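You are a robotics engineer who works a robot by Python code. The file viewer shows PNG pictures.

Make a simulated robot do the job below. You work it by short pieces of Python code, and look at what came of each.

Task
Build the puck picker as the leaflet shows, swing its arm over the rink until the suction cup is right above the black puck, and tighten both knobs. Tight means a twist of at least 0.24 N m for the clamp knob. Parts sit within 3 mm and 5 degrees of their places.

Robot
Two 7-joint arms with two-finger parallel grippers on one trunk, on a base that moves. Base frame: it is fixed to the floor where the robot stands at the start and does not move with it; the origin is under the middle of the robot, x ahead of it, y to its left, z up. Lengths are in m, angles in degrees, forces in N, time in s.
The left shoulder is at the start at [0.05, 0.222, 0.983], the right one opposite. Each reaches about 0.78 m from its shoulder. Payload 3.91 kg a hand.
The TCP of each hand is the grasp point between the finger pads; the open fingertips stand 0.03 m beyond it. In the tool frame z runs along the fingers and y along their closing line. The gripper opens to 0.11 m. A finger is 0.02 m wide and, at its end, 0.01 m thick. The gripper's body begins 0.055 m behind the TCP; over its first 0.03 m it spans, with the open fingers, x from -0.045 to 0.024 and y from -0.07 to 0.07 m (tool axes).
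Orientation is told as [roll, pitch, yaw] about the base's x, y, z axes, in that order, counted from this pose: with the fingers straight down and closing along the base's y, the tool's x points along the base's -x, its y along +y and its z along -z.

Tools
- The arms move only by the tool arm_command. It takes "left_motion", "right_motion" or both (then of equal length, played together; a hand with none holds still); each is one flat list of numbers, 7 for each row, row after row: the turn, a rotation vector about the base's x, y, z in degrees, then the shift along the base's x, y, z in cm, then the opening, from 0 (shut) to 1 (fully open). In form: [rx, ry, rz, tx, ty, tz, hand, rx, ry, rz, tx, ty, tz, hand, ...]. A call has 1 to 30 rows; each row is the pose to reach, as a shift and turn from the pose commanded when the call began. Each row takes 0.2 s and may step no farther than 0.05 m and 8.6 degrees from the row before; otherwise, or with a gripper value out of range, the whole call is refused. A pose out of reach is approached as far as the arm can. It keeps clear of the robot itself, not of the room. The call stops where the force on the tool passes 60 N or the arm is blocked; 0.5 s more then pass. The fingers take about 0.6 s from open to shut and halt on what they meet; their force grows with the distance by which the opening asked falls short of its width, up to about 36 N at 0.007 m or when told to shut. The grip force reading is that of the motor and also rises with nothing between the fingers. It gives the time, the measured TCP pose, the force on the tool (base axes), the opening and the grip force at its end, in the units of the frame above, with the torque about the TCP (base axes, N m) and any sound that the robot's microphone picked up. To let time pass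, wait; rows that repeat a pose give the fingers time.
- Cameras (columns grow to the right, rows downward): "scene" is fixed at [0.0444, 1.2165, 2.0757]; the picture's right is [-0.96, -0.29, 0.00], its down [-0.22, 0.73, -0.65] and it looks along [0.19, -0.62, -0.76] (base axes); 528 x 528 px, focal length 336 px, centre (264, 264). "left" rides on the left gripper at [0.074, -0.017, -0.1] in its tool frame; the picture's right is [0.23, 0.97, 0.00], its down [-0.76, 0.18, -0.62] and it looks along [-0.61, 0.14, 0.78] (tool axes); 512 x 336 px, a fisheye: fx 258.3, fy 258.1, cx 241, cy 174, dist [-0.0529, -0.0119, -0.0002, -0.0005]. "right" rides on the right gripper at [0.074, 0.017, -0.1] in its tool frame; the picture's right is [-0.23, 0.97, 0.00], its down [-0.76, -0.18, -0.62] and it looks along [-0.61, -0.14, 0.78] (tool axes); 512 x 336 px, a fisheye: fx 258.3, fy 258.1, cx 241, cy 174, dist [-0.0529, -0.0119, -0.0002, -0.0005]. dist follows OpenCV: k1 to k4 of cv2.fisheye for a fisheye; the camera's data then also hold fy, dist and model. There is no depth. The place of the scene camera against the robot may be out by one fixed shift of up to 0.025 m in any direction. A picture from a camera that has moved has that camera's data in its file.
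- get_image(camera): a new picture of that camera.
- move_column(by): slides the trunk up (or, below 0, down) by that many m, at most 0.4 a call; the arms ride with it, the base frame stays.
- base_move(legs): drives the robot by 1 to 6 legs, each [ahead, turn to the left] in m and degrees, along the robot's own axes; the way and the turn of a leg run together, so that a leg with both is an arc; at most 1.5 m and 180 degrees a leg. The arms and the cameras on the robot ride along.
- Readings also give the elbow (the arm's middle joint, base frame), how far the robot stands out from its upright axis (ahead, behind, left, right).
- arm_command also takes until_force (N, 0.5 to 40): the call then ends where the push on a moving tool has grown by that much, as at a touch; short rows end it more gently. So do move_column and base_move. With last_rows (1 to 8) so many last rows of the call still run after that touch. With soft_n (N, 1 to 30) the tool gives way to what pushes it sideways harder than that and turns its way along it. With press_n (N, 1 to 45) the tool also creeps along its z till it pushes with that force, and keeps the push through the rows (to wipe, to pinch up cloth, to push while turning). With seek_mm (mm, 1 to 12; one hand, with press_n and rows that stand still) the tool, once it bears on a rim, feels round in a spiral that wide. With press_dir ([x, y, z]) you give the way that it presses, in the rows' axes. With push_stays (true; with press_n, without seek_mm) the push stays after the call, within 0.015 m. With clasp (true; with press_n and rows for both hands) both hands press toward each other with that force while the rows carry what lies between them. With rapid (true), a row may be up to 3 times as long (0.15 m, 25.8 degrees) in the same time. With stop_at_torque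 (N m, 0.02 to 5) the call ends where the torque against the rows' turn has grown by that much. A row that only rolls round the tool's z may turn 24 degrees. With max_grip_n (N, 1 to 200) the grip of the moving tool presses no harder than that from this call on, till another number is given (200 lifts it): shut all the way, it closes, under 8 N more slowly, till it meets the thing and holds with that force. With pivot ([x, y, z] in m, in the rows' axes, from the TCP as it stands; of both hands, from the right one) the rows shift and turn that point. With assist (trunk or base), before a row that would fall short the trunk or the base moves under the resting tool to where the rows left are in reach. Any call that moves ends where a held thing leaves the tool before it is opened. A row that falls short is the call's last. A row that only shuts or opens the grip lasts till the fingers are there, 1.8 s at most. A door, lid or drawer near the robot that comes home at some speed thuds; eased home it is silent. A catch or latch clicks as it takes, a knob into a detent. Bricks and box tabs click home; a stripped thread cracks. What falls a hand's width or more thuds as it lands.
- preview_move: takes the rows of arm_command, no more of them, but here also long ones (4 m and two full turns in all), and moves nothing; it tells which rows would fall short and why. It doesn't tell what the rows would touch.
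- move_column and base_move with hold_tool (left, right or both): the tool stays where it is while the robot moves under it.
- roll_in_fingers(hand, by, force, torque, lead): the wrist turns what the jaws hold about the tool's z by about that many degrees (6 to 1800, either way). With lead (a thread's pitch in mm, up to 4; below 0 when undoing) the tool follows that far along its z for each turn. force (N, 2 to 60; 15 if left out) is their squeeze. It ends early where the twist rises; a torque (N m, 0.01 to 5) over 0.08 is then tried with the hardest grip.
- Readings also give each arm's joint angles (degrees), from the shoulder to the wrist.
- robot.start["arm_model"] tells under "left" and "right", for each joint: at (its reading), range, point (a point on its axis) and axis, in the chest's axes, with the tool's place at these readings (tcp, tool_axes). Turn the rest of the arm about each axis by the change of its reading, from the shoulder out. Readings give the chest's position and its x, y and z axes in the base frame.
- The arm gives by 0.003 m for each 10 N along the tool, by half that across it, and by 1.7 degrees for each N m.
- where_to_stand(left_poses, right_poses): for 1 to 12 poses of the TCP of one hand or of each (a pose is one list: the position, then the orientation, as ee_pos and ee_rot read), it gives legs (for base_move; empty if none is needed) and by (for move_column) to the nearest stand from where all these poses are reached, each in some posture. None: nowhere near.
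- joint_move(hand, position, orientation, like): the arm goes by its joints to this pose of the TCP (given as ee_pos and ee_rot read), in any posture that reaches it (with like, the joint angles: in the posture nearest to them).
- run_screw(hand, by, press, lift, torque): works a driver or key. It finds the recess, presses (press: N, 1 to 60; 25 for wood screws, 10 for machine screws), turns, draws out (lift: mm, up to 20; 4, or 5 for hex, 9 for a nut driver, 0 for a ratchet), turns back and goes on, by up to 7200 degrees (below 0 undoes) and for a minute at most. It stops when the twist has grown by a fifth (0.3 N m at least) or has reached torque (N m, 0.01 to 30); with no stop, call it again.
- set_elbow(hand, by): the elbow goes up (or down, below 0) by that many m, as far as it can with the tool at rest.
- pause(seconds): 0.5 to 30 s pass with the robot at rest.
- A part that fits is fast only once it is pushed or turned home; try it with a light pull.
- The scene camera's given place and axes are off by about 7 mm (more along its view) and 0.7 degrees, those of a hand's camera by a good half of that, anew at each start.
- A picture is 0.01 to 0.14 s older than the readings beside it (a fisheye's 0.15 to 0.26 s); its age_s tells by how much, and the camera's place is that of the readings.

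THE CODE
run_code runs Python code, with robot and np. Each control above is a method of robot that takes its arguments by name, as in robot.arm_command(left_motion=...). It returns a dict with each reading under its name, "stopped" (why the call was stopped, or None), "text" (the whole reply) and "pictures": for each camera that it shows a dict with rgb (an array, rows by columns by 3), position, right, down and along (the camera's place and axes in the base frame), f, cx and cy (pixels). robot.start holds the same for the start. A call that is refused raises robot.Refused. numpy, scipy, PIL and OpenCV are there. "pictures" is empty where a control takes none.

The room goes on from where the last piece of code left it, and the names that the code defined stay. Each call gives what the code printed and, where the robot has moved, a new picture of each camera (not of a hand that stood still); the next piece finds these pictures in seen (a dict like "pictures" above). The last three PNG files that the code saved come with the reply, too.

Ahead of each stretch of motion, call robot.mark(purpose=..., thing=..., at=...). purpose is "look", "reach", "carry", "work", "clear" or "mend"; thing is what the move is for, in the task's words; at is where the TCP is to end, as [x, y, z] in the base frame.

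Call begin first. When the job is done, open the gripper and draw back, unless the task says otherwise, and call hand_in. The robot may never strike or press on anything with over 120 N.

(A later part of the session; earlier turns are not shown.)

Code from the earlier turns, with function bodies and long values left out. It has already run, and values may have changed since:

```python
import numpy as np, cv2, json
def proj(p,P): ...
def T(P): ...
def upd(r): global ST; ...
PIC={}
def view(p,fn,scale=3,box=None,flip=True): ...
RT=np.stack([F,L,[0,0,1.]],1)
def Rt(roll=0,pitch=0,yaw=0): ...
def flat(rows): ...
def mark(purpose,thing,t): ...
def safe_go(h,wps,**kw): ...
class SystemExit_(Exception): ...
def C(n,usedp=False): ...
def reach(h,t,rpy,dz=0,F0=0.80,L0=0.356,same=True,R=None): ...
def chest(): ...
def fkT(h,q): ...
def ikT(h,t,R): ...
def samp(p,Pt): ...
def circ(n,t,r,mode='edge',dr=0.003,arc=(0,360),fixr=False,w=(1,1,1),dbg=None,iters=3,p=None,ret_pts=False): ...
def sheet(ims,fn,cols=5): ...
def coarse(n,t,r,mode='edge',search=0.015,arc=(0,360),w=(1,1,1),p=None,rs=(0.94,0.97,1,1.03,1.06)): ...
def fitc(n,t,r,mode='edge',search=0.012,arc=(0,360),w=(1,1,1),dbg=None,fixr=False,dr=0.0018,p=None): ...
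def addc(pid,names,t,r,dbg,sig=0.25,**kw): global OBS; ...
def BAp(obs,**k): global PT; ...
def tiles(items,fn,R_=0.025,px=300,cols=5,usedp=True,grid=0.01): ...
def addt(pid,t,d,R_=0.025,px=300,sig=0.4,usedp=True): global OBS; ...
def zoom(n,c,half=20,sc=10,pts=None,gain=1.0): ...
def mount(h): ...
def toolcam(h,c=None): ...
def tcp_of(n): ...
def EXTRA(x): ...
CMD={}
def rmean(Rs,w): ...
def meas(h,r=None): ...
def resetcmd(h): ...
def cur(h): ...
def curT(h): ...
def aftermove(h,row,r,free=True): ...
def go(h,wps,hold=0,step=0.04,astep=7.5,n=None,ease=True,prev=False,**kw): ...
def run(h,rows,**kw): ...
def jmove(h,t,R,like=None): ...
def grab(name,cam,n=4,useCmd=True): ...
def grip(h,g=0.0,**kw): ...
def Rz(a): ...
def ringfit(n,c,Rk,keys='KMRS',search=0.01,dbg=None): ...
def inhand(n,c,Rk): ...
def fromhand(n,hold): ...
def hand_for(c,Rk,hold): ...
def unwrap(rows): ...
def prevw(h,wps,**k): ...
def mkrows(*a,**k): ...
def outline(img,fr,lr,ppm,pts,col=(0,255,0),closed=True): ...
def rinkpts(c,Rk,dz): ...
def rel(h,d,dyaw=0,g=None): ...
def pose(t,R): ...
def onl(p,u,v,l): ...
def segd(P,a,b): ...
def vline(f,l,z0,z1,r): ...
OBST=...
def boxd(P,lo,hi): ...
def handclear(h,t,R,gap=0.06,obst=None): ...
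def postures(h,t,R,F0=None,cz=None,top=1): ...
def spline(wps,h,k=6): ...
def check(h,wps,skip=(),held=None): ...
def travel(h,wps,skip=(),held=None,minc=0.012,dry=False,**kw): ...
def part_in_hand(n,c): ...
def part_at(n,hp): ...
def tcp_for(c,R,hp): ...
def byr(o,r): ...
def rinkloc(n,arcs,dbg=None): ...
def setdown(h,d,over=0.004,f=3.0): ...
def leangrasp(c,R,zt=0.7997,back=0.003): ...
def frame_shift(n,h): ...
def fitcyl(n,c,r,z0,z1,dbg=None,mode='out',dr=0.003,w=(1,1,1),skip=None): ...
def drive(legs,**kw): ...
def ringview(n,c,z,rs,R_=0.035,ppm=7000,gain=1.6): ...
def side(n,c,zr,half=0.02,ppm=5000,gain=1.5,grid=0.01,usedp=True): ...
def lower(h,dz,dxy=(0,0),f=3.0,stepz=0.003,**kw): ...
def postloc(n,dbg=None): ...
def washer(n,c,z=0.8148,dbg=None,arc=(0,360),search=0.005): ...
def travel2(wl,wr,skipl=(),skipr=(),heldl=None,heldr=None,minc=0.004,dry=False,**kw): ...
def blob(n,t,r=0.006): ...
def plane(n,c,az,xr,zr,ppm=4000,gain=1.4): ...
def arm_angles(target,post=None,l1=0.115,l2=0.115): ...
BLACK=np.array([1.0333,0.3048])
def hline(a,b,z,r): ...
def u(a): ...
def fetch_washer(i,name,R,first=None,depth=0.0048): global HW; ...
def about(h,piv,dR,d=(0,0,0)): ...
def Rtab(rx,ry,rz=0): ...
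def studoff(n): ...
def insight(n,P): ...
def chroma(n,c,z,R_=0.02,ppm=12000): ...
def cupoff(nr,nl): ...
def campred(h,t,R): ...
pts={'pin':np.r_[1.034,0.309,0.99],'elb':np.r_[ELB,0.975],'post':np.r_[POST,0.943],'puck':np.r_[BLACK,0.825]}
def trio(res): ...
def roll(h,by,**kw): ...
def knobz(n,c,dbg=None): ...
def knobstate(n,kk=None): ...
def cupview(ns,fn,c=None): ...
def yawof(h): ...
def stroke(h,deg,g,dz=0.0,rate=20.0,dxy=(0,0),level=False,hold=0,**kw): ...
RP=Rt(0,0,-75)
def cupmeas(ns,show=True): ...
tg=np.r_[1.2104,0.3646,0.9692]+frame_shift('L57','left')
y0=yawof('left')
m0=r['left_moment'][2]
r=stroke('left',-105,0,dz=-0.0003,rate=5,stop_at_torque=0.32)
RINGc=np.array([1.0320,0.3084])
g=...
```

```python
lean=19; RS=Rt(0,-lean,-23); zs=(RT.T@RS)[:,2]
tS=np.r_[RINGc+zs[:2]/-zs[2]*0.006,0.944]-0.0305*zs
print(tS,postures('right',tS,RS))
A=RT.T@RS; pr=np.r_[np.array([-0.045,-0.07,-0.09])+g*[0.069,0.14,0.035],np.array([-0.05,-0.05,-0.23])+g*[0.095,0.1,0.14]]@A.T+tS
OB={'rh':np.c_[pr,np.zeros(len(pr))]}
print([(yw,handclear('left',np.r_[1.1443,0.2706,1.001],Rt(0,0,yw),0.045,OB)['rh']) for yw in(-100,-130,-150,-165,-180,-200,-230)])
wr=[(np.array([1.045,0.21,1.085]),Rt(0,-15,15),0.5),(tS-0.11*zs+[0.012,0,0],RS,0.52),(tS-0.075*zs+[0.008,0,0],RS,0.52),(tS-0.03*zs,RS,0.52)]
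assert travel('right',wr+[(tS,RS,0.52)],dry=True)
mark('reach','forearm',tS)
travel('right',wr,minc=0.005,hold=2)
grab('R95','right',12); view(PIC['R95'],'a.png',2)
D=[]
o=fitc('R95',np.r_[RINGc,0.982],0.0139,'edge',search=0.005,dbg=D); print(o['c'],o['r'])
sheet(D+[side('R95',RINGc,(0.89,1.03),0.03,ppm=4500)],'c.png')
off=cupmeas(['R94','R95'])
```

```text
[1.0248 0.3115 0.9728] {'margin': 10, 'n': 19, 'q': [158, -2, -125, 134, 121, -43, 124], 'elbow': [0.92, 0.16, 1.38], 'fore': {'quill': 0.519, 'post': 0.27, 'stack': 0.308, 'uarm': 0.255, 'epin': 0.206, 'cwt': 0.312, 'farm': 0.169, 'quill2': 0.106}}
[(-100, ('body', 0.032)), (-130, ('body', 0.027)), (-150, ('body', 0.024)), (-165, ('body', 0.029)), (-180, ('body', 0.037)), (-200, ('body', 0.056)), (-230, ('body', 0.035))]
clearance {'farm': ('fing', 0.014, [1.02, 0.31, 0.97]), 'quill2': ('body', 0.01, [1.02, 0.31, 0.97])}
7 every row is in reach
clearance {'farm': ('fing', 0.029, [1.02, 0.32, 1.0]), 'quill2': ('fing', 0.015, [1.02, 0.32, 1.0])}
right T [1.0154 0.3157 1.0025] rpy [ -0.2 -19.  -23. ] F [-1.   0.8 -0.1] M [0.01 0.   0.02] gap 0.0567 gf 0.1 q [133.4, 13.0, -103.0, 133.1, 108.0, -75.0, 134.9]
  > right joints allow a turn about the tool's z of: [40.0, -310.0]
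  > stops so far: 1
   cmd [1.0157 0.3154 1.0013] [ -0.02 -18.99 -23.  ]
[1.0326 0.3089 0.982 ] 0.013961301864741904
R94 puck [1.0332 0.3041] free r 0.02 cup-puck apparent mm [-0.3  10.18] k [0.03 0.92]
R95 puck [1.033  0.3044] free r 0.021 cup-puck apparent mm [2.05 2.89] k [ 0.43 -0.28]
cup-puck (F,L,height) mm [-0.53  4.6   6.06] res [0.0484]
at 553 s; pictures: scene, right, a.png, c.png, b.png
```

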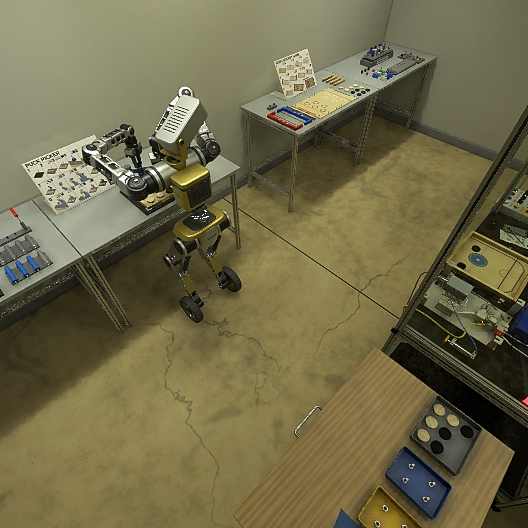

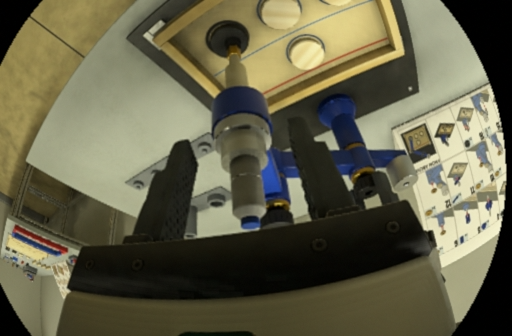

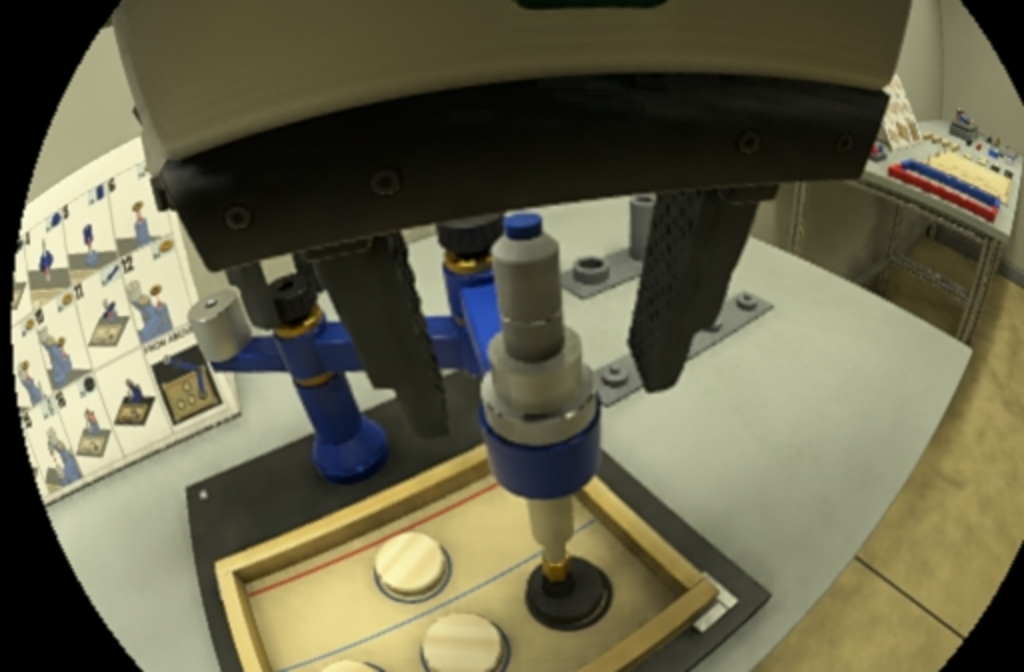

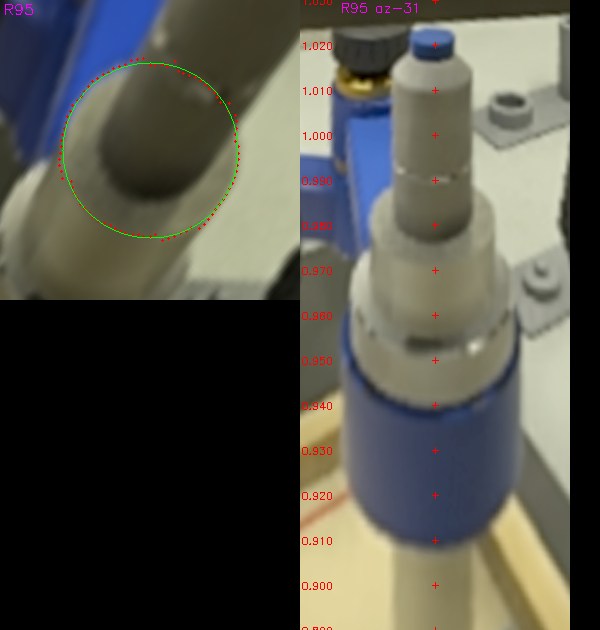

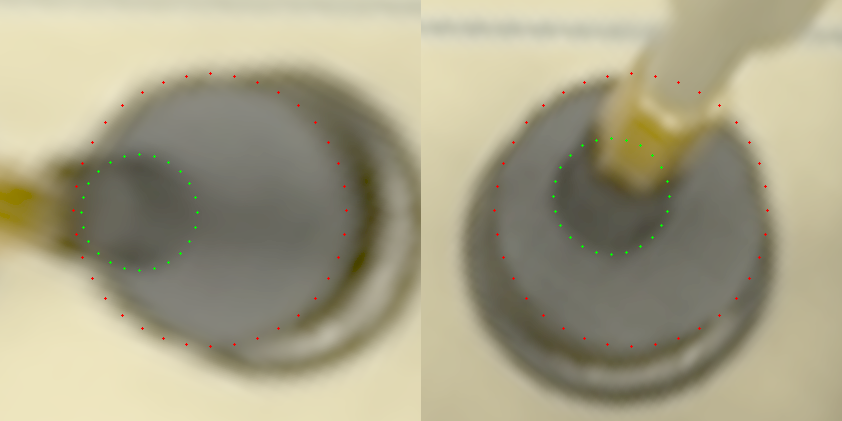

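```python
RINGc=np.array([1.0326,0.3089])
tS=np.r_[RINGc+zs[:2]/-zs[2]*0.006,0.944]-0.0305*zs+frame_shift('R95','right')
safe_go('right',[(tS,RS,0.46)],n=3)
grip('right',0,max_grip_n=20)
mark('mend','knob',curT('left'))
r=stroke('left',75,0,dz=0.0003,rate=12,hold=2)
grab('R96','right',12); grab('L60','left',12); view(PIC['R96'],'a.png',2)
print('right F',RT.T@np.array(ST['right_force']),'M',RT.T@np.array(ST['right_moment']))
off=cupmeas(['R96','L60'])
```

```text
right T [1.0256 0.31   0.9727] rpy [  0.1 -19.  -23. ] F [ 0.3 -0.3  0.3] M [-0.02 -0.02  0.  ] gap 0.0509 gf 0.1 q [130.2, 12.2, -108.0, 134.2, 101.3, -72.2, 137.2]
  > right joints allow a turn about the tool's z of: [40.0, -310.0]
  > stops so far: 1
   cmd [1.0255 0.3114 0.9724] [  0.01 -18.99 -23.  ]
right T [1.0256 0.3101 0.9727] rpy [  0.2 -19.  -23. ] F [ 0.  -0.2  0.1] M [-0.   -0.01 -0.01] gap 0.0394 gf 13.4 q [130.2, 12.2, -107.9, 134.2, 101.3, -72.2, 137.2]
  > right joints allow a turn about the tool's z of: [40.0, -310.0]
  > stops so far: 1
   cmd [1.0255 0.3113 0.9725] [  0.03 -18.98 -23.01]
left T [1.2093 0.3652 0.9688] rpy [ -0.2   0.  -75.3] F [-2.5  1.6  0.4] M [-0.04  0.04 -0.05] gap 0.0325 gf 36.1 q [110.2, 11.6, -107.7, 83.2, 111.8, -79.8, -8.4]
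  > left joints allow a turn about the tool's z of: [160.0, -200.0]
  > stops so far: 1
   cmd [1.2105 0.3647 0.9696] [ -0.18   0.03 -75.52]
right F [ 0.8036  0.185  -0.6   ] M [-0.0269  0.0087 -0.03  ]
R96 puck [1.0277 0.3035] free r 0.0224 cup-puck apparent mm [7.5  3.37] k [ 0.42 -0.3 ]
L60 puck [1.0328 0.3029] free r 0.0216 cup-puck apparent mm [0.11 3.69] k [-0.59 -0.52]
cup-puck (F,L,height) mm [4.4  6.34 6.9 ] res [1.3309]
at 557 s; pictures: scene, right, left, a.png, b.png
```

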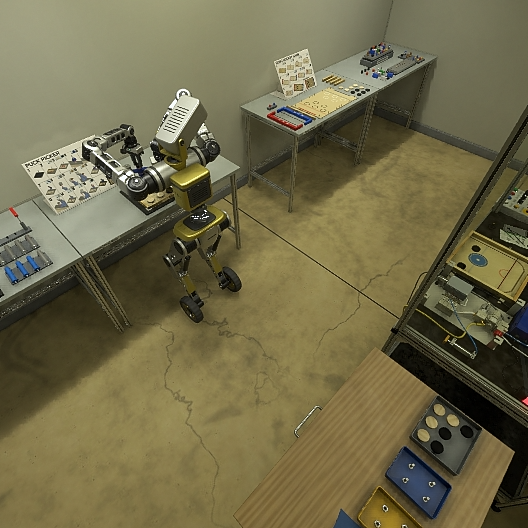

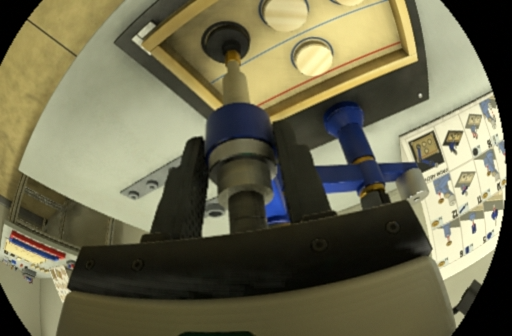

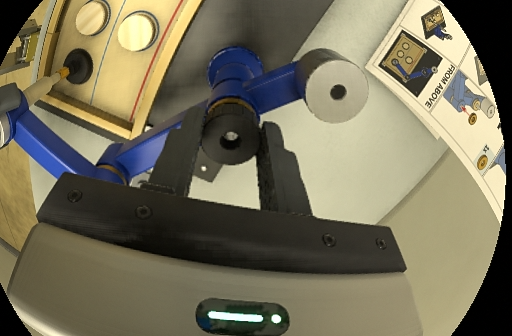

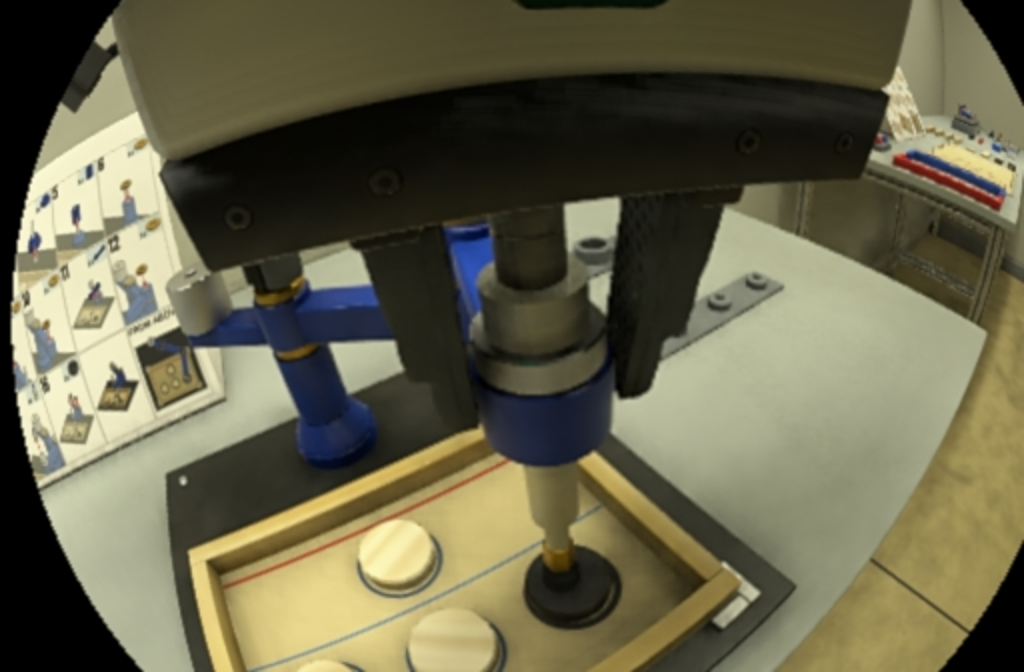

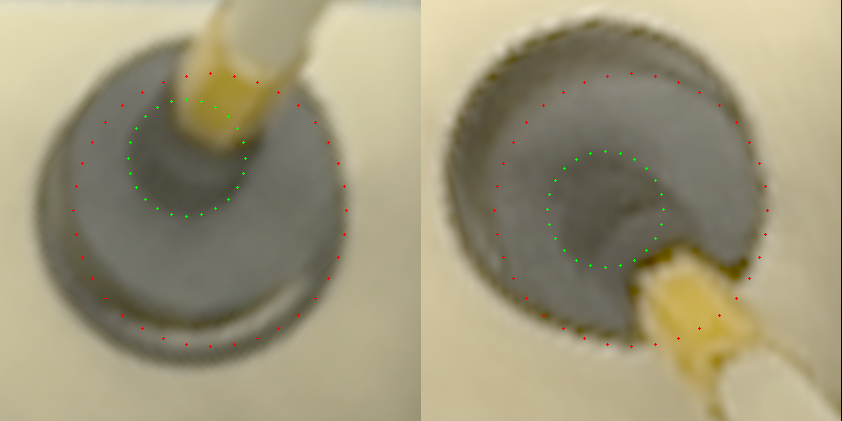

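```python
def cupabs(n,guess,show=None):
    p=dict(C(n)); p['rgb']=(255*(np.asarray(p['rgb'],float)/255)**(1/2.2)).astype(np.float32)
    cam=T(p['position']); az=np.degrees(np.arctan2(*(cam[:2]-BLACK[:2])[::-1]))
    # puck: far-side outline against the floor, left and right of the quill
    op=circ(n,np.r_[1.033,0.3043,0.8245],0.0196,'out',0.002,[(az+112,az+150),(az-150,az-112)],True,(1,1,1),None,p=p)
    k=(op['c']-cam)[:2]/(cam[2]-0.8245)
    oc_=circ(n,np.r_[op['c'][:2]+np.array(guess)+k*0.006,0.8245],0.0083,'out',0.002,(az-105,az+105),True,(1,1,1),None,p=p)
    d_=(oc_['c']-op['c'])[:2]; print(n,'puck',op['c'][:2],'apparent',(d_*1000).round(2),'-> at 6 mm height',((d_-k*0.006)*1000).round(2))
    R_=0.03;ppm=7000; im=ringview(n,op['c'],0.8245,[0.0196],R_=R_,ppm=ppm,gain=2.4)
    for a in np.radians(np.arange(0,360,15)): cv2.circle(im,(int(round((R_-d_[1]+0.0083*np.cos(a))*ppm)),int(round((R_-d_[0]+0.0083*np.sin(a))*ppm))),1,(0,255,0),-1)
    if show is not None: show.append(im)
    return d_,k
D=[]; cupabs('R96',(-0.0005,0.0045),D); cupabs('L60',(-0.0005,0.0045),D)
w=about('right',np.r_[RINGc,0.95],Rtab(0,0,1.4),(0.0002,-0.0048,0))
mark('work','arm',w[0])
r=go('right',[w],n=4,hold=3)
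grab('R97','right',12); grab('L61','left',12)
cupabs('R97',(0,0),D); cupabs('L61',(0,0),D); sheet(D,'b.png',2)
print('left F',RT.T@np.array(ST['left_force']))
```

```text
R96 puck [1.0331 0.3042] apparent [2.15 2.6 ] -> at 6 mm height [-0.52  4.36]
L60 puck [1.033  0.3032] apparent [-1.79  1.47] -> at 6 mm height [1.76 4.57]
right T [1.0258 0.307  0.9732] rpy [  0.  -18.9 -21.5] F [-1.8  1.8  0.7] M [ 0.   -0.01  0.06] gap 0.0395 gf 17.5 q [130.2, 13.4, -108.1, 135.2, 100.6, -72.0, 135.7]
  > right joints allow a turn about the tool's z of: [40.0, -310.0]
  > stops so far: 1
   cmd [1.0258 0.3064 0.9726] [  0.03 -18.97 -21.59]
R97 puck [1.0333 0.3037] apparent [ 2.22 -0.98] -> at 6 mm height [-0.48  0.61]
L61 puck [1.0327 0.305 ] apparent [-2.15 -2.  ] -> at 6 mm height [1.4  1.05]
left F [-3.3324  3.0158  0.1   ]
at 559 s; pictures: scene, right, b.png
```

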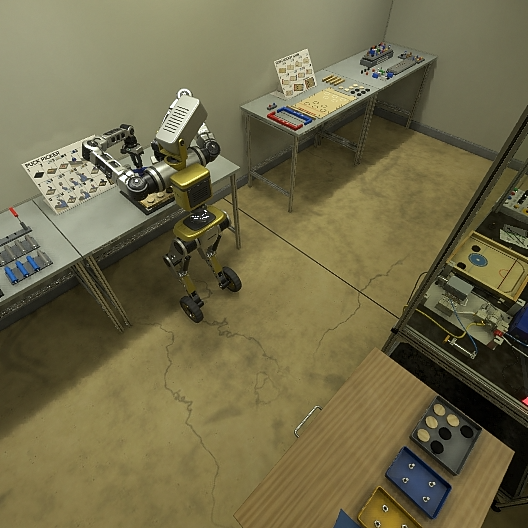

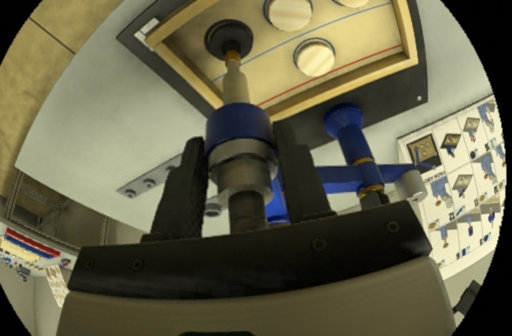

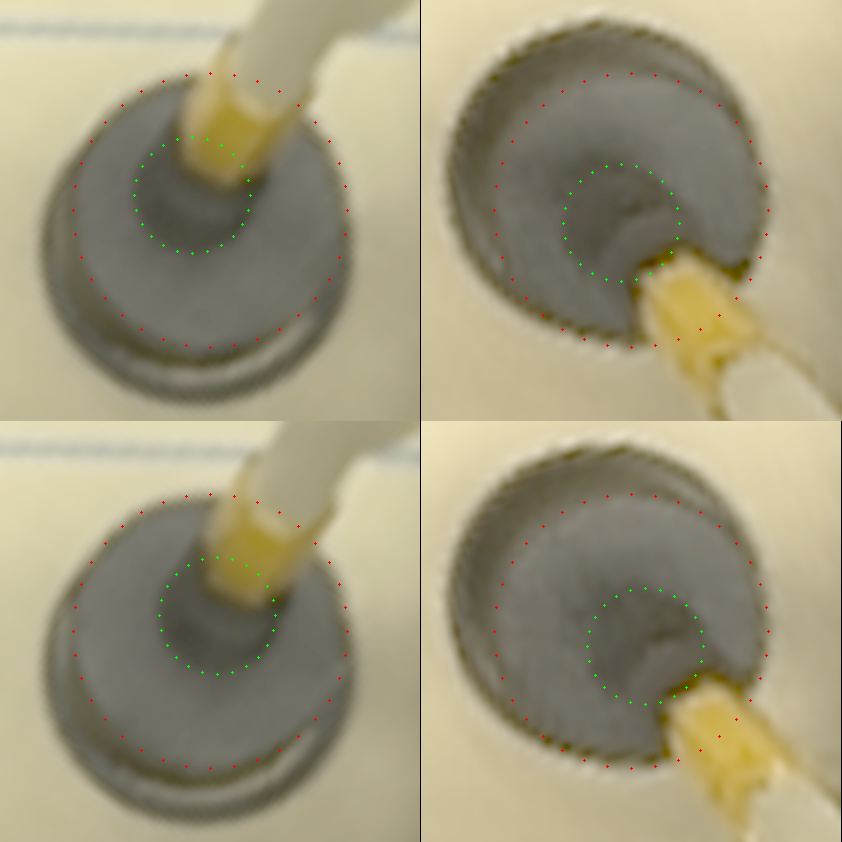

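```python
def tighten(h,angs,tq,dxy=(0,0),dz=-0.0003):
    rows=[]
    for i,a in enumerate(angs):
        s=min(1,(i+1)/3); d_=RT@np.array([dxy[0]*s,dxy[1]*s,dz*a/angs[-1]])*100
        rows.append([0,0,-float(a)]+list(d_)+[0])
    t=robot.preview_move(**{h+'_motion':flat(rows)})['text']
    if 'every row is in reach' not in t: print('NOT RUN',t); raise SystemExit_('reach')
    y0=yawof(h); r=run(h,rows,stop_at_torque=tq); print('turned',(y0-yawof(h))%360,r['stopped']); return r
m0=np.mean([robot.get_image(camera='left').get('left_moment',ST['left_moment'])[2] for _ in range(6)]); print('m0',m0)
mark('work','knob',curT('left'))
angs=list(np.arange(1,6)*11.)+list(55+np.arange(1,23)*2.)
r=tighten('left',angs,round(0.345-m0,2),dxy=(-0.0005,0.0004))
grab('R98','right',12); D=[]; cupabs('R98',(0,0),D); sheet(D,'b.png')
print('right F',RT.T@np.array(ST['right_force']),'M',RT.T@np.array(ST['right_moment']))
```

```text
m0 0.01
STOPPED: stopped in row 22 (left hand): the torque grew by the amount asked; the commanded pose is now the measured one
left T [1.2101 0.3644 0.9697] rpy [  -0.2    0.1 -159.7] F [ 1.   0.6 -0.4] M [-0.02  0.04 -0.17] gap 0.0325 gf 35.6 q [104.3, 12.8, -100.0, 83.4, 104.4, -85.3, -90.8]
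  > left joints allow a turn about the tool's z of: [80.0, -290.0]
  > stops so far: 1
  > stopped in row 22 (left hand): the torque grew by the amount asked; the commanded pose is now the measured one
   cmd [1.21   0.3644 0.9687] [  -0.24    0.2  -159.77]
turned 84.24409760604668 stopped in row 22 (left hand): the torque grew by the amount asked; the commanded pose is now the measured one
R98 puck [1.0333 0.3039] apparent [ 2.51 -1.34] -> at 6 mm height [-0.18  0.24]
right F [-0.7582 -0.2741  0.    ] M [0.0222 0.0225 0.05  ]
at 565 s; pictures: scene, left, b.png
```

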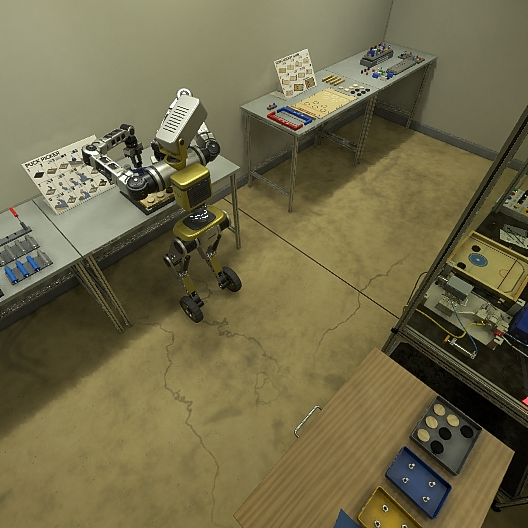

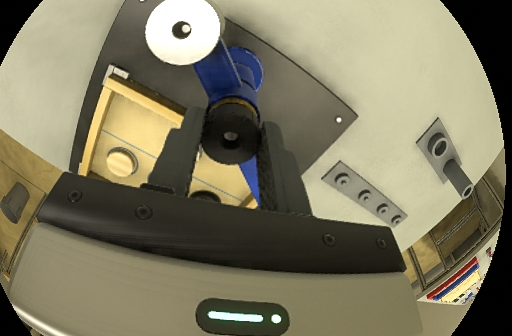

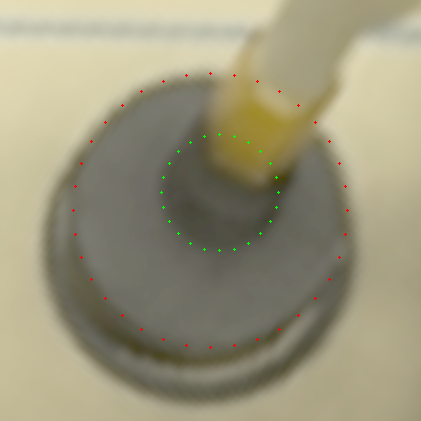

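```python
r=run('left',[[0,0,-2.5,0,0,0,0],[0,0,-5,0,0,0,0]]+[[0,0,-5,0,0,0,0]]*2)
print([robot.get_image(camera='left').get('left_moment',[None]*3)[2] for _ in range(8)])
```

```text
left T [1.2101 0.3644 0.9697] rpy [  -0.2    0.1 -163.7] F [ 1.2  0.1 -0.4] M [ 0.02 -0.01  0.3 ] gap 0.0325 gf 35.7 q [104.0, 12.9, -99.5, 83.4, 104.0, -85.7, -94.7]
  > left joints allow a turn about the tool's z of: [70.0, -290.0]
  > stops so far: 1
   cmd [1.2099 0.3647 0.9688] [  -0.24    0.19 -164.32]
[None, None, None, None, None, None, None, None]
at 566 s; pictures: scene, left
```

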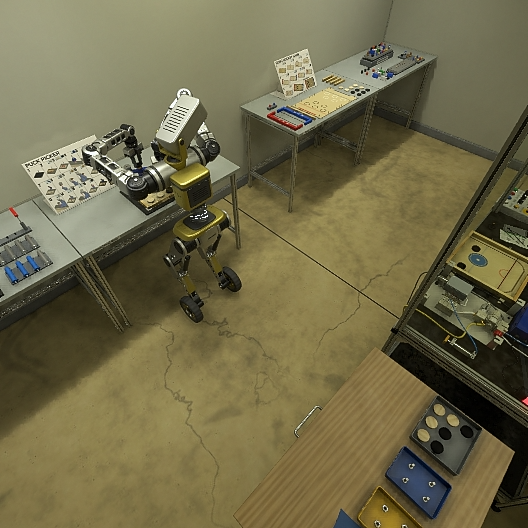

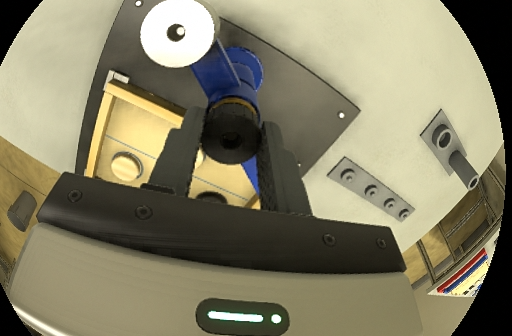

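```python
t0=curT('left'); RE=Rt(0,0,-164); ELBK=np.array([1.1440,0.2712])
A=RT.T@CMD['right'][1]; pr=np.r_[np.array([-0.045,-0.07,-0.09])+g*[0.069,0.14,0.035],np.array([-0.05,-0.05,-0.23])+g*[0.095,0.1,0.14]]@A.T+curT('right')
OBST['rh']=np.c_[pr,np.zeros(len(pr))]
mark('clear','knob',t0+[0,0,0.04])
grip('left',0.44)
tE=np.r_[ELBK,1.0012]
go('left',[(t0+[0,0,0.03],RE,0.44)],n=2)
mark('reach','knob',tE)
travel('left',[(np.r_[1.195,0.34,1.03],RE,0.44),(tE+[0.003,0.004,0.032],RE,0.44),(tE+[0,0,0.012],RE,0.44)],minc=0.003,hold=2,skip=('stack','uarm'))
grab('L62','left',6); view(PIC['L62'],'a.png',2)
D=[]; oe=fitc('L62',np.r_[ELBK,0.984],0.006,'edge',search=0.003,dr=0.001,dbg=D); print(oe['c'],oe['r'])
oe2=fitc('L62',oe['c'],0.0165,'edge',search=0,dbg=D); print(oe2['c'],oe2['r']); sheet(D,'c.png')
```

```text
left T [1.21   0.3643 0.9697] rpy [  -0.2    0.2 -164.5] F [-0.3  0.1 -1.4] M [0.01 0.02 0.01] gap 0.0487 gf 0.2 q [103.9, 12.9, -99.4, 83.4, 104.0, -85.7, -95.2]
  > left joints allow a turn about the tool's z of: [70.0, -290.0]
  > stops so far: 1
   cmd [1.2099 0.3647 0.969 ] [  -0.23    0.2  -164.36]
left T [1.2093 0.3635 0.9993] rpy [  -0.2    0.3 -164.5] F [-0.2  0.1 -0.5] M [-0.02  0.02 -0.02] gap 0.0487 gf 0.0 q [106.3, 12.6, -97.0, 81.8, 105.9, -89.2, -96.0]
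  > left joints allow a turn about the tool's z of: [70.0, -290.0]
  > stops so far: 1
   cmd [1.2099 0.3647 0.9989] [  -0.05    0.07 -164.11]
clearance {'post': ('fing', 0.028, [1.21, 0.36, 1.01]), 'epin': ('fing', 0.011, [1.14, 0.27, 1.01]), 'cwt': ('fing', 0.049, [1.21, 0.36, 1.01]), 'farm': ('fing', 0.03, [1.14, 0.27, 1.01]), 'rh': ('body', 0.027, [1.14, 0.27, 1.01])}
left T [1.1447 0.2709 1.0137] rpy [  -0.1    0.1 -164. ] F [0.  0.8 0.3] M [-0.03 -0.01  0.03] gap 0.0487 gf 0.0 q [109.1, -1.2, -94.8, 81.2, 109.7, -88.1, -82.5]
  > left joints allow a turn about the tool's z of: [90.0, -280.0]
  > stops so far: 1
   cmd [1.1442 0.2711 1.0132] [  -0.01    0.01 -164.  ]
[1.1425 0.2711 0.984 ] 0.0059326563827007146
[1.1429 0.2713 0.984 ] 0.016836400228459857
at 568 s; pictures: scene, left, a.png, c.png
```

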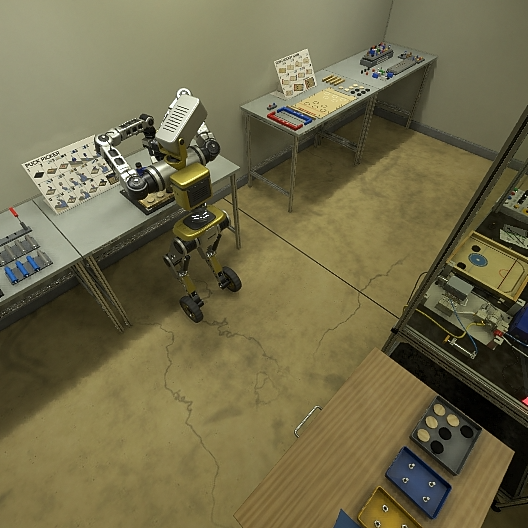

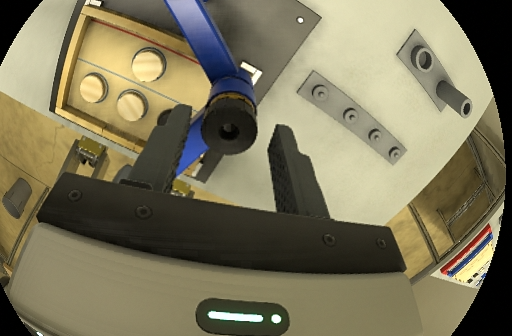

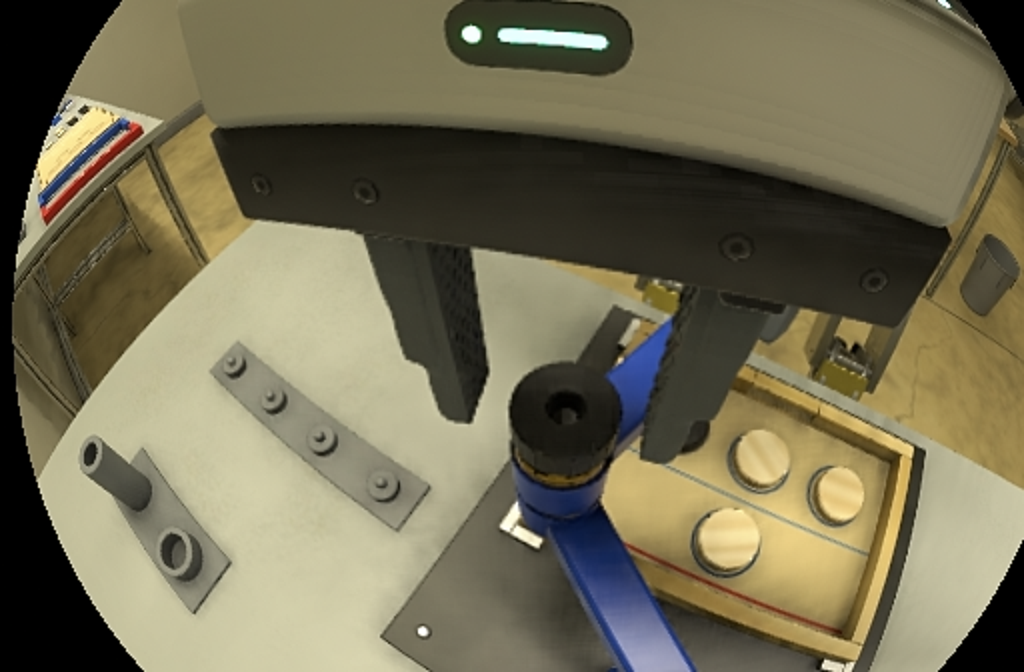

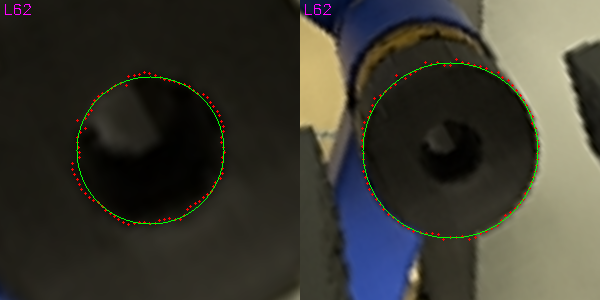

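```python
tg=np.r_[1.1430,0.2712,1.0012]+frame_shift('L62','left')
mark('work','knob',tg)
go('left',[(tg,RE,0.40)],n=2)
r=grip('left',0); m0=r['left_moment'][2]; f0=RT.T@np.array(r['left_force'])
angs=list(np.arange(1,4)*7.)+list(21+np.arange(1,28)*2.1)
r=tighten('left',angs,round(0.345-np.clip(m0,-0.06,0.03),2),dxy=np.clip(f0[:2],-4,4)*0.00012,dz=-0.0002)
grab('R99','right',12); D=[]; cupabs('R99',(0,0),D); sheet(D,'b.png')
print('right F',RT.T@np.array(ST['right_force']),'M',RT.T@np.array(ST['right_moment']))
```

```text
left T [1.1428 0.2717 1.0006] rpy [   0.     0.  -164.1] F [ 0.1 -0.5  0.1] M [ 0.03 -0.01 -0.01] gap 0.0436 gf 0.0 q [107.9, -0.8, -95.4, 82.6, 108.6, -86.9, -81.7]
  > left joints allow a turn about the tool's z of: [90.0, -280.0]
  > stops so far: 1
   cmd [1.1426 0.2715 1.001 ] [  -0.     -0.   -164.01]
left T [1.1429 0.2715 1.0005] rpy [   0.     0.  -164.1] F [-0.2 -0.4 -0.2] M [ 0.02  0.03 -0.02] gap 0.0323 gf 35.8 q [107.9, -0.8, -95.4, 82.6, 108.5, -86.9, -81.7]
  > left joints allow a turn about the tool's z of: [90.0, -280.0]
  > stops so far: 1
   cmd [1.1427 0.2715 1.0007] [   0.     -0.   -164.02]
left T [1.1429 0.2715 1.0006] rpy [  0.   -0.2 118.6] F [-0.5 -0.3 -2.3] M [-0.09 -0.01  0.22] gap 0.0316 gf 34.2 q [103.7, -0.7, -90.1, 82.3, 103.7, -91.7, -158.0]
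  > left joints allow a turn about the tool's z of: [10.0, -360.0]
  > stops so far: 1
   cmd [1.1427 0.2715 1.0005] [  0.    -0.03 118.33]
turned 77.64577350074177 None
R99 puck [1.0332 0.3038] apparent [ 2.43 -1.26] -> at 6 mm height [-0.26  0.33]
right F [0.1663 1.656  1.    ] M [-0.0272  0.0535 -0.06  ]
at 578 s; pictures: scene, left, b.png
```

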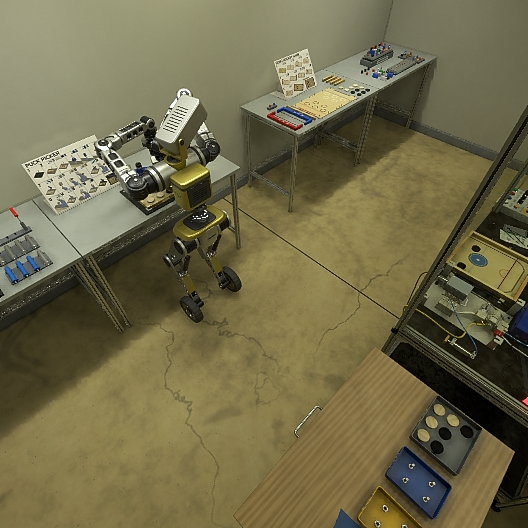

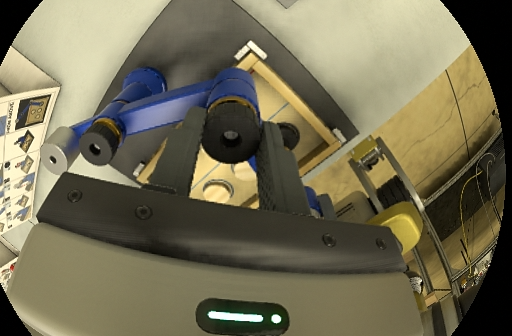

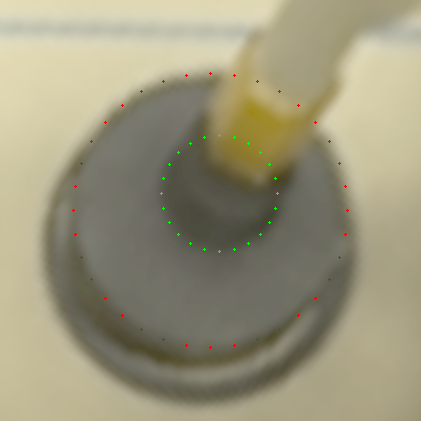

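```python
grip('left',0.39)
r=stroke('left',72,0.39,rate=18,dz=-0.0003)
r=grip('left',0); m0=r['left_moment'][2]; f0=RT.T@np.array(r['left_force'])
grab('L63','left',6)
angs=list(np.arange(1,4)*4.)+list(12+np.arange(1,28)*2.2)
r=tighten('left',angs,round(0.335-np.clip(m0,-0.06,0.03),2),dxy=np.clip(f0[:2],-4,4)*0.00012,dz=-0.0003)
grab('L64','left',6)
grab('R100','right',12); D=[]; cupabs('R100',(0,0),D)
for n in('L63','L64'):
    im=np.asarray(PIC[n]['rgb'],float)[95:185,185:275]; D.append(cv2.resize((255*(im/255)**(1/2.4)).astype(np.uint8),(420,420),interpolation=cv2.INTER_CUBIC))
sheet(D,'b.png')
print('right F',RT.T@np.array(ST['right_force']),'M',RT.T@np.array(ST['right_moment']))
```

```text
left T [1.1428 0.2712 1.0023] rpy [  0.2  -0.1 118.3] F [-0.4  0.1 -0.2] M [ 0.04 -0.04  0.  ] gap 0.0427 gf 0.1 q [103.6, -0.6, -90.0, 82.4, 103.6, -91.7, -158.2]
  > left joints allow a turn about the tool's z of: [10.0, -360.0]
  > stops so far: 1
   cmd [1.1427 0.2715 1.0006] [  0.02  -0.03 118.33]
left T [1.1428 0.2712 1.0022] rpy [   0.1   -0.1 -169.5] F [ 0.1 -0.3 -0.3] M [ 0.02 -0.01 -0.02] gap 0.0427 gf 0.0 q [108.0, -0.7, -95.3, 82.7, 108.6, -86.9, -87.2]
  > left joints allow a turn about the tool's z of: [80.0, -280.0]
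  > stops so far: 1
   cmd [1.1427 0.2715 1.0005] [   0.04   -0.03 -169.63]
left T [1.1428 0.2708 1.0025] rpy [   0.2   -0.1 -169.6] F [ 0.4 -0.3  0.9] M [ 0.06 -0.01 -0.04] gap 0.0316 gf 35.3 q [108.0, -0.7, -95.3, 82.7, 108.5, -86.9, -87.3]
  > left joints allow a turn about the tool's z of: [80.0, -280.0]
  > stops so far: 1
   cmd [1.1428 0.2714 1.0006] [   0.06   -0.03 -169.62]
STOPPED: stopped in row 6 (left hand): the torque grew by the amount asked; the commanded pose is now the measured one
left T [1.143  0.2707 1.0023] rpy [  0.    0.  175.4] F [ 0.9 -0.4  1.3] M [-0.    0.02 -0.13] gap 0.0316 gf 35.9 q [106.2, -0.6, -93.3, 82.5, 106.6, -88.7, -101.9]
  > left joints allow a turn about the tool's z of: [70.0, -300.0]
  > stops so far: 1
  > stopped in row 6 (left hand): the torque grew by the amount asked; the commanded pose is now the measured one
   cmd [1.1434 0.2712 1.0014] [  0.03  -0.01 175.38]
turned 15.002005722220929 stopped in row 6 (left hand): the torque grew by the amount asked; the commanded pose is now the measured one
R100 puck [1.0333 0.3036] apparent [ 2.12 -0.92] -> at 6 mm height [-0.58  0.67]
right F [ 0.2168  0.8961 -0.7   ] M [-0.0134  0.0044  0.05  ]
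at 584 s; pictures: scene, left, b.png
```

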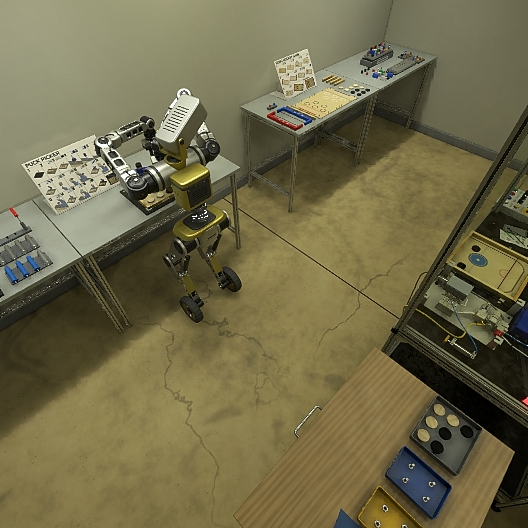

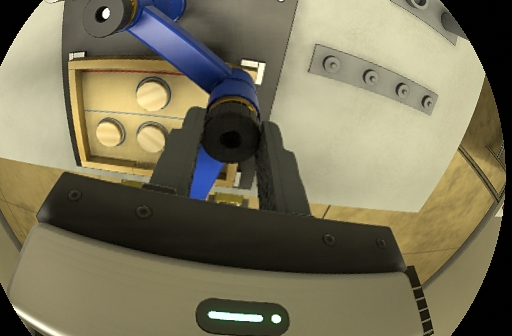

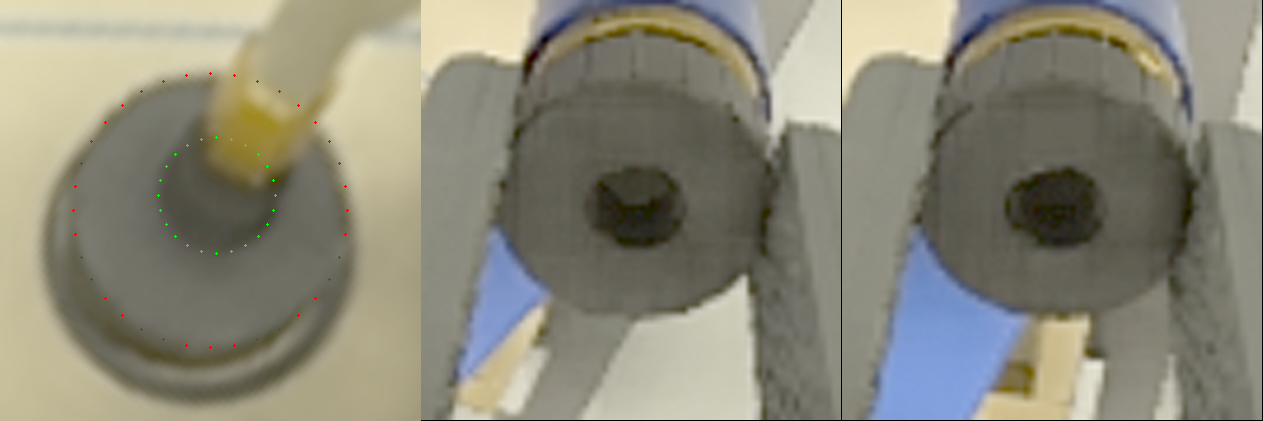

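```python
r=run('left',[[0,0,-3,0,0,0,0],[0,0,-6,0,0,0,0]]+[[0,0,-6,0,0,0,0]]*2)
print(r['text'])
```

```text
left T [1.1428 0.2708 1.0023] rpy [  0.1   0.  170.2] F [-0.4 -0.5 -0.7] M [ 0.03 -0.02  0.4 ] gap 0.0316 gf 36.1 q [105.7, -0.6, -92.7, 82.5, 106.1, -89.2, -106.8]
  > left joints allow a turn about the tool's z of: [60.0, -310.0]
  > stops so far: 1
   cmd [1.1432 0.2712 1.0018] [  0.06  -0.03 169.77]
time_s: 585.0
left_ee_pos: [1.1412, -0.2775, 1.0023]
left_ee_rot: [0.1, 0.0, 143.2]
left_force: [-0.6, -0.3, -0.7]
left_mean force: [-0.4, -0.4, 0.36]
left_moment: [0.02, -0.03, 0.4]
left_finger_gap: 0.0316
left_finger_force: 36.1
left_joint angles: [105.7, -0.6, -92.7, 82.5, 106.1, -89.2, -106.8]
left_elbow: [1.2214, -0.0004, 1.1896]
right_ee_pos: [1.0539, -0.1918, 0.973]
right_ee_rot: [0.1, -18.8, -49.1]
right_force: [0.3, 1.1, -0.3]
right_mean force: [0.66, 1.19, 0.17]
right_moment: [0.03, 0.02, -0.09]
right_finger_gap: 0.0395
right_finger_force: 17.9
right_joint angles: [129.9, 13.0, -108.5, 135.1, 100.1, -71.7, 136.5]
right_elbow: [0.9579, -0.392, 1.2933]
left joints allow a turn about the tool's z of: [60.0, -310.0]
trunk travel left (down, up): [-0.352, 0.13]
robot x, y, heading: [0.8323, -0.0215, -26.9]
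stands out: [0.494, 0.293, 0.293, 0.341]
chest position: [0.8317, -0.0222, 1.1096]
chest axes: [[0.8885, -0.4589, 0.0], [0.4589, 0.8885, -0.0001], [0.0, 0.0001, 1.0]]
stops so far: 1
at 585 s; pictures: scene, left
```

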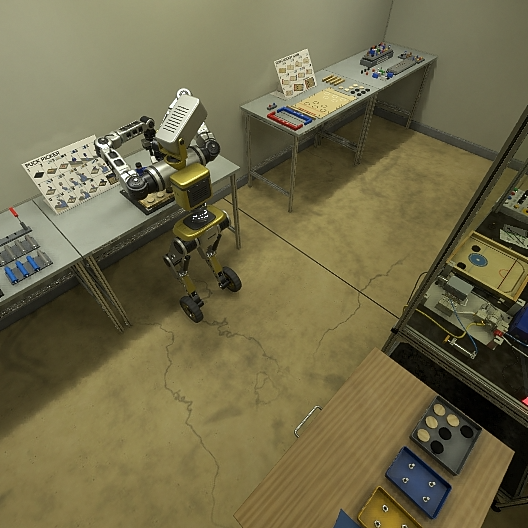

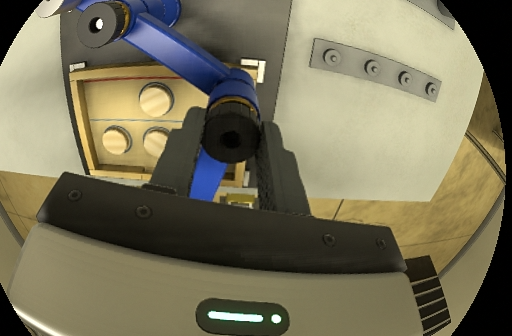

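```python
t0=curT('left'); RLe=Rt(0,-12,-150); tLe=np.array([1.14,0.50,1.08])
p_=campred('left',tLe,RLe); print({k:np.ravel(proj(p_,RT@v)).round() for k,v in pts.items()})
mark('clear','knob',tLe)
grip('left',0.44)
travel('left',[(t0+[0.002,0,0.065],None,0.44),(np.array([1.17,0.38,1.085]),Rt(0,-5,-175),0.5),(tLe,RLe,0.6)],minc=0.003,hold=2,skip=('stack','uarm'))
mark('clear','forearm',np.array([1.07,0.14,1.07]))
grip('right',0.52,max_grip_n=200)
grab('L65','left',16); grab('R101','right',16)
D=[]; a_=cupabs('R101',(0,0),D); b_=cupabs('L65',(0,0),D); sheet(D,'b.png')
def solve2(obs):
    A_=[];B_=[]
    for d_,k in obs: A_+=[[1,0,k[0]],[0,1,k[1]]]; B_+=list(d_)
    s=np.linalg.lstsq(np.array(A_),np.array(B_),rcond=None); print('cup-puck F,L,height mm',(s[0]*1000).round(2),'res',np.sqrt(s[1])*1000)
solve2([a_,b_]); view(PIC['L65'],'a.png',2)
```

```text
{'pin': array([294., 220.]), 'elb': array([374., 189.]), 'post': array([381., 103.]), 'puck': array([288., 139.])}
left T [1.1427 0.2708 1.0023] rpy [  0.1   0.  169.7] F [ 0.4  0.3 -0.4] M [ 0.03 -0.01  0.  ] gap 0.0483 gf 0.0 q [105.7, -0.6, -92.7, 82.5, 106.0, -89.3, -107.3]
  > left joints allow a turn about the tool's z of: [60.0, -310.0]
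  > stops so far: 1
   cmd [1.143  0.2712 1.0017] [  0.08  -0.03 169.76]
clearance {'epin': ('fing', 0.01, [1.14, 0.27, 1.01]), 'farm': ('fing', 0.032, [1.14, 0.27, 1.01]), 'rh': ('body', 0.046, [1.14, 0.27, 1.01])}
left T [1.1408 0.4999 1.08  ] rpy [  -0.1  -11.9 -150. ] F [-0.3  0.1 -0.3] M [ 0.02 -0.02  0.02] gap 0.0662 gf 0.0 q [112.7, 40.7, -90.0, 99.9, 121.9, -100.9, -86.1]
  > left joints allow a turn about the tool's z of: [90.0, -280.0]
  > stops so far: 1
   cmd [1.1402 0.5    1.0798] [  -0.01  -11.97 -149.99]
right T [1.0261 0.3071 0.9729] rpy [  0.1 -19.  -21.8] F [ 0.7 -0.5 -0.2] M [-0.02 -0.   -0.02] gap 0.0575 gf 0.0 q [130.0, 13.1, -108.4, 135.1, 100.2, -71.8, 136.2]
  > right joints allow a turn about the tool's z of: [40.0, -310.0]
  > stops so far: 1
   cmd [1.0258 0.3065 0.9727] [  0.04 -18.96 -21.62]
R101 puck [1.0333 0.3035] apparent [ 2.31 -0.72] -> at 6 mm height [-0.39  0.89]
L65 puck [1.0335 0.3063] apparent [-1.81 -2.03] -> at 6 mm height [1.36 2.35]
cup-puck F,L,height mm [0.41 0.6  3.96] res [0.4064]
at 589 s; pictures: scene, right, left, b.png, a.png
```

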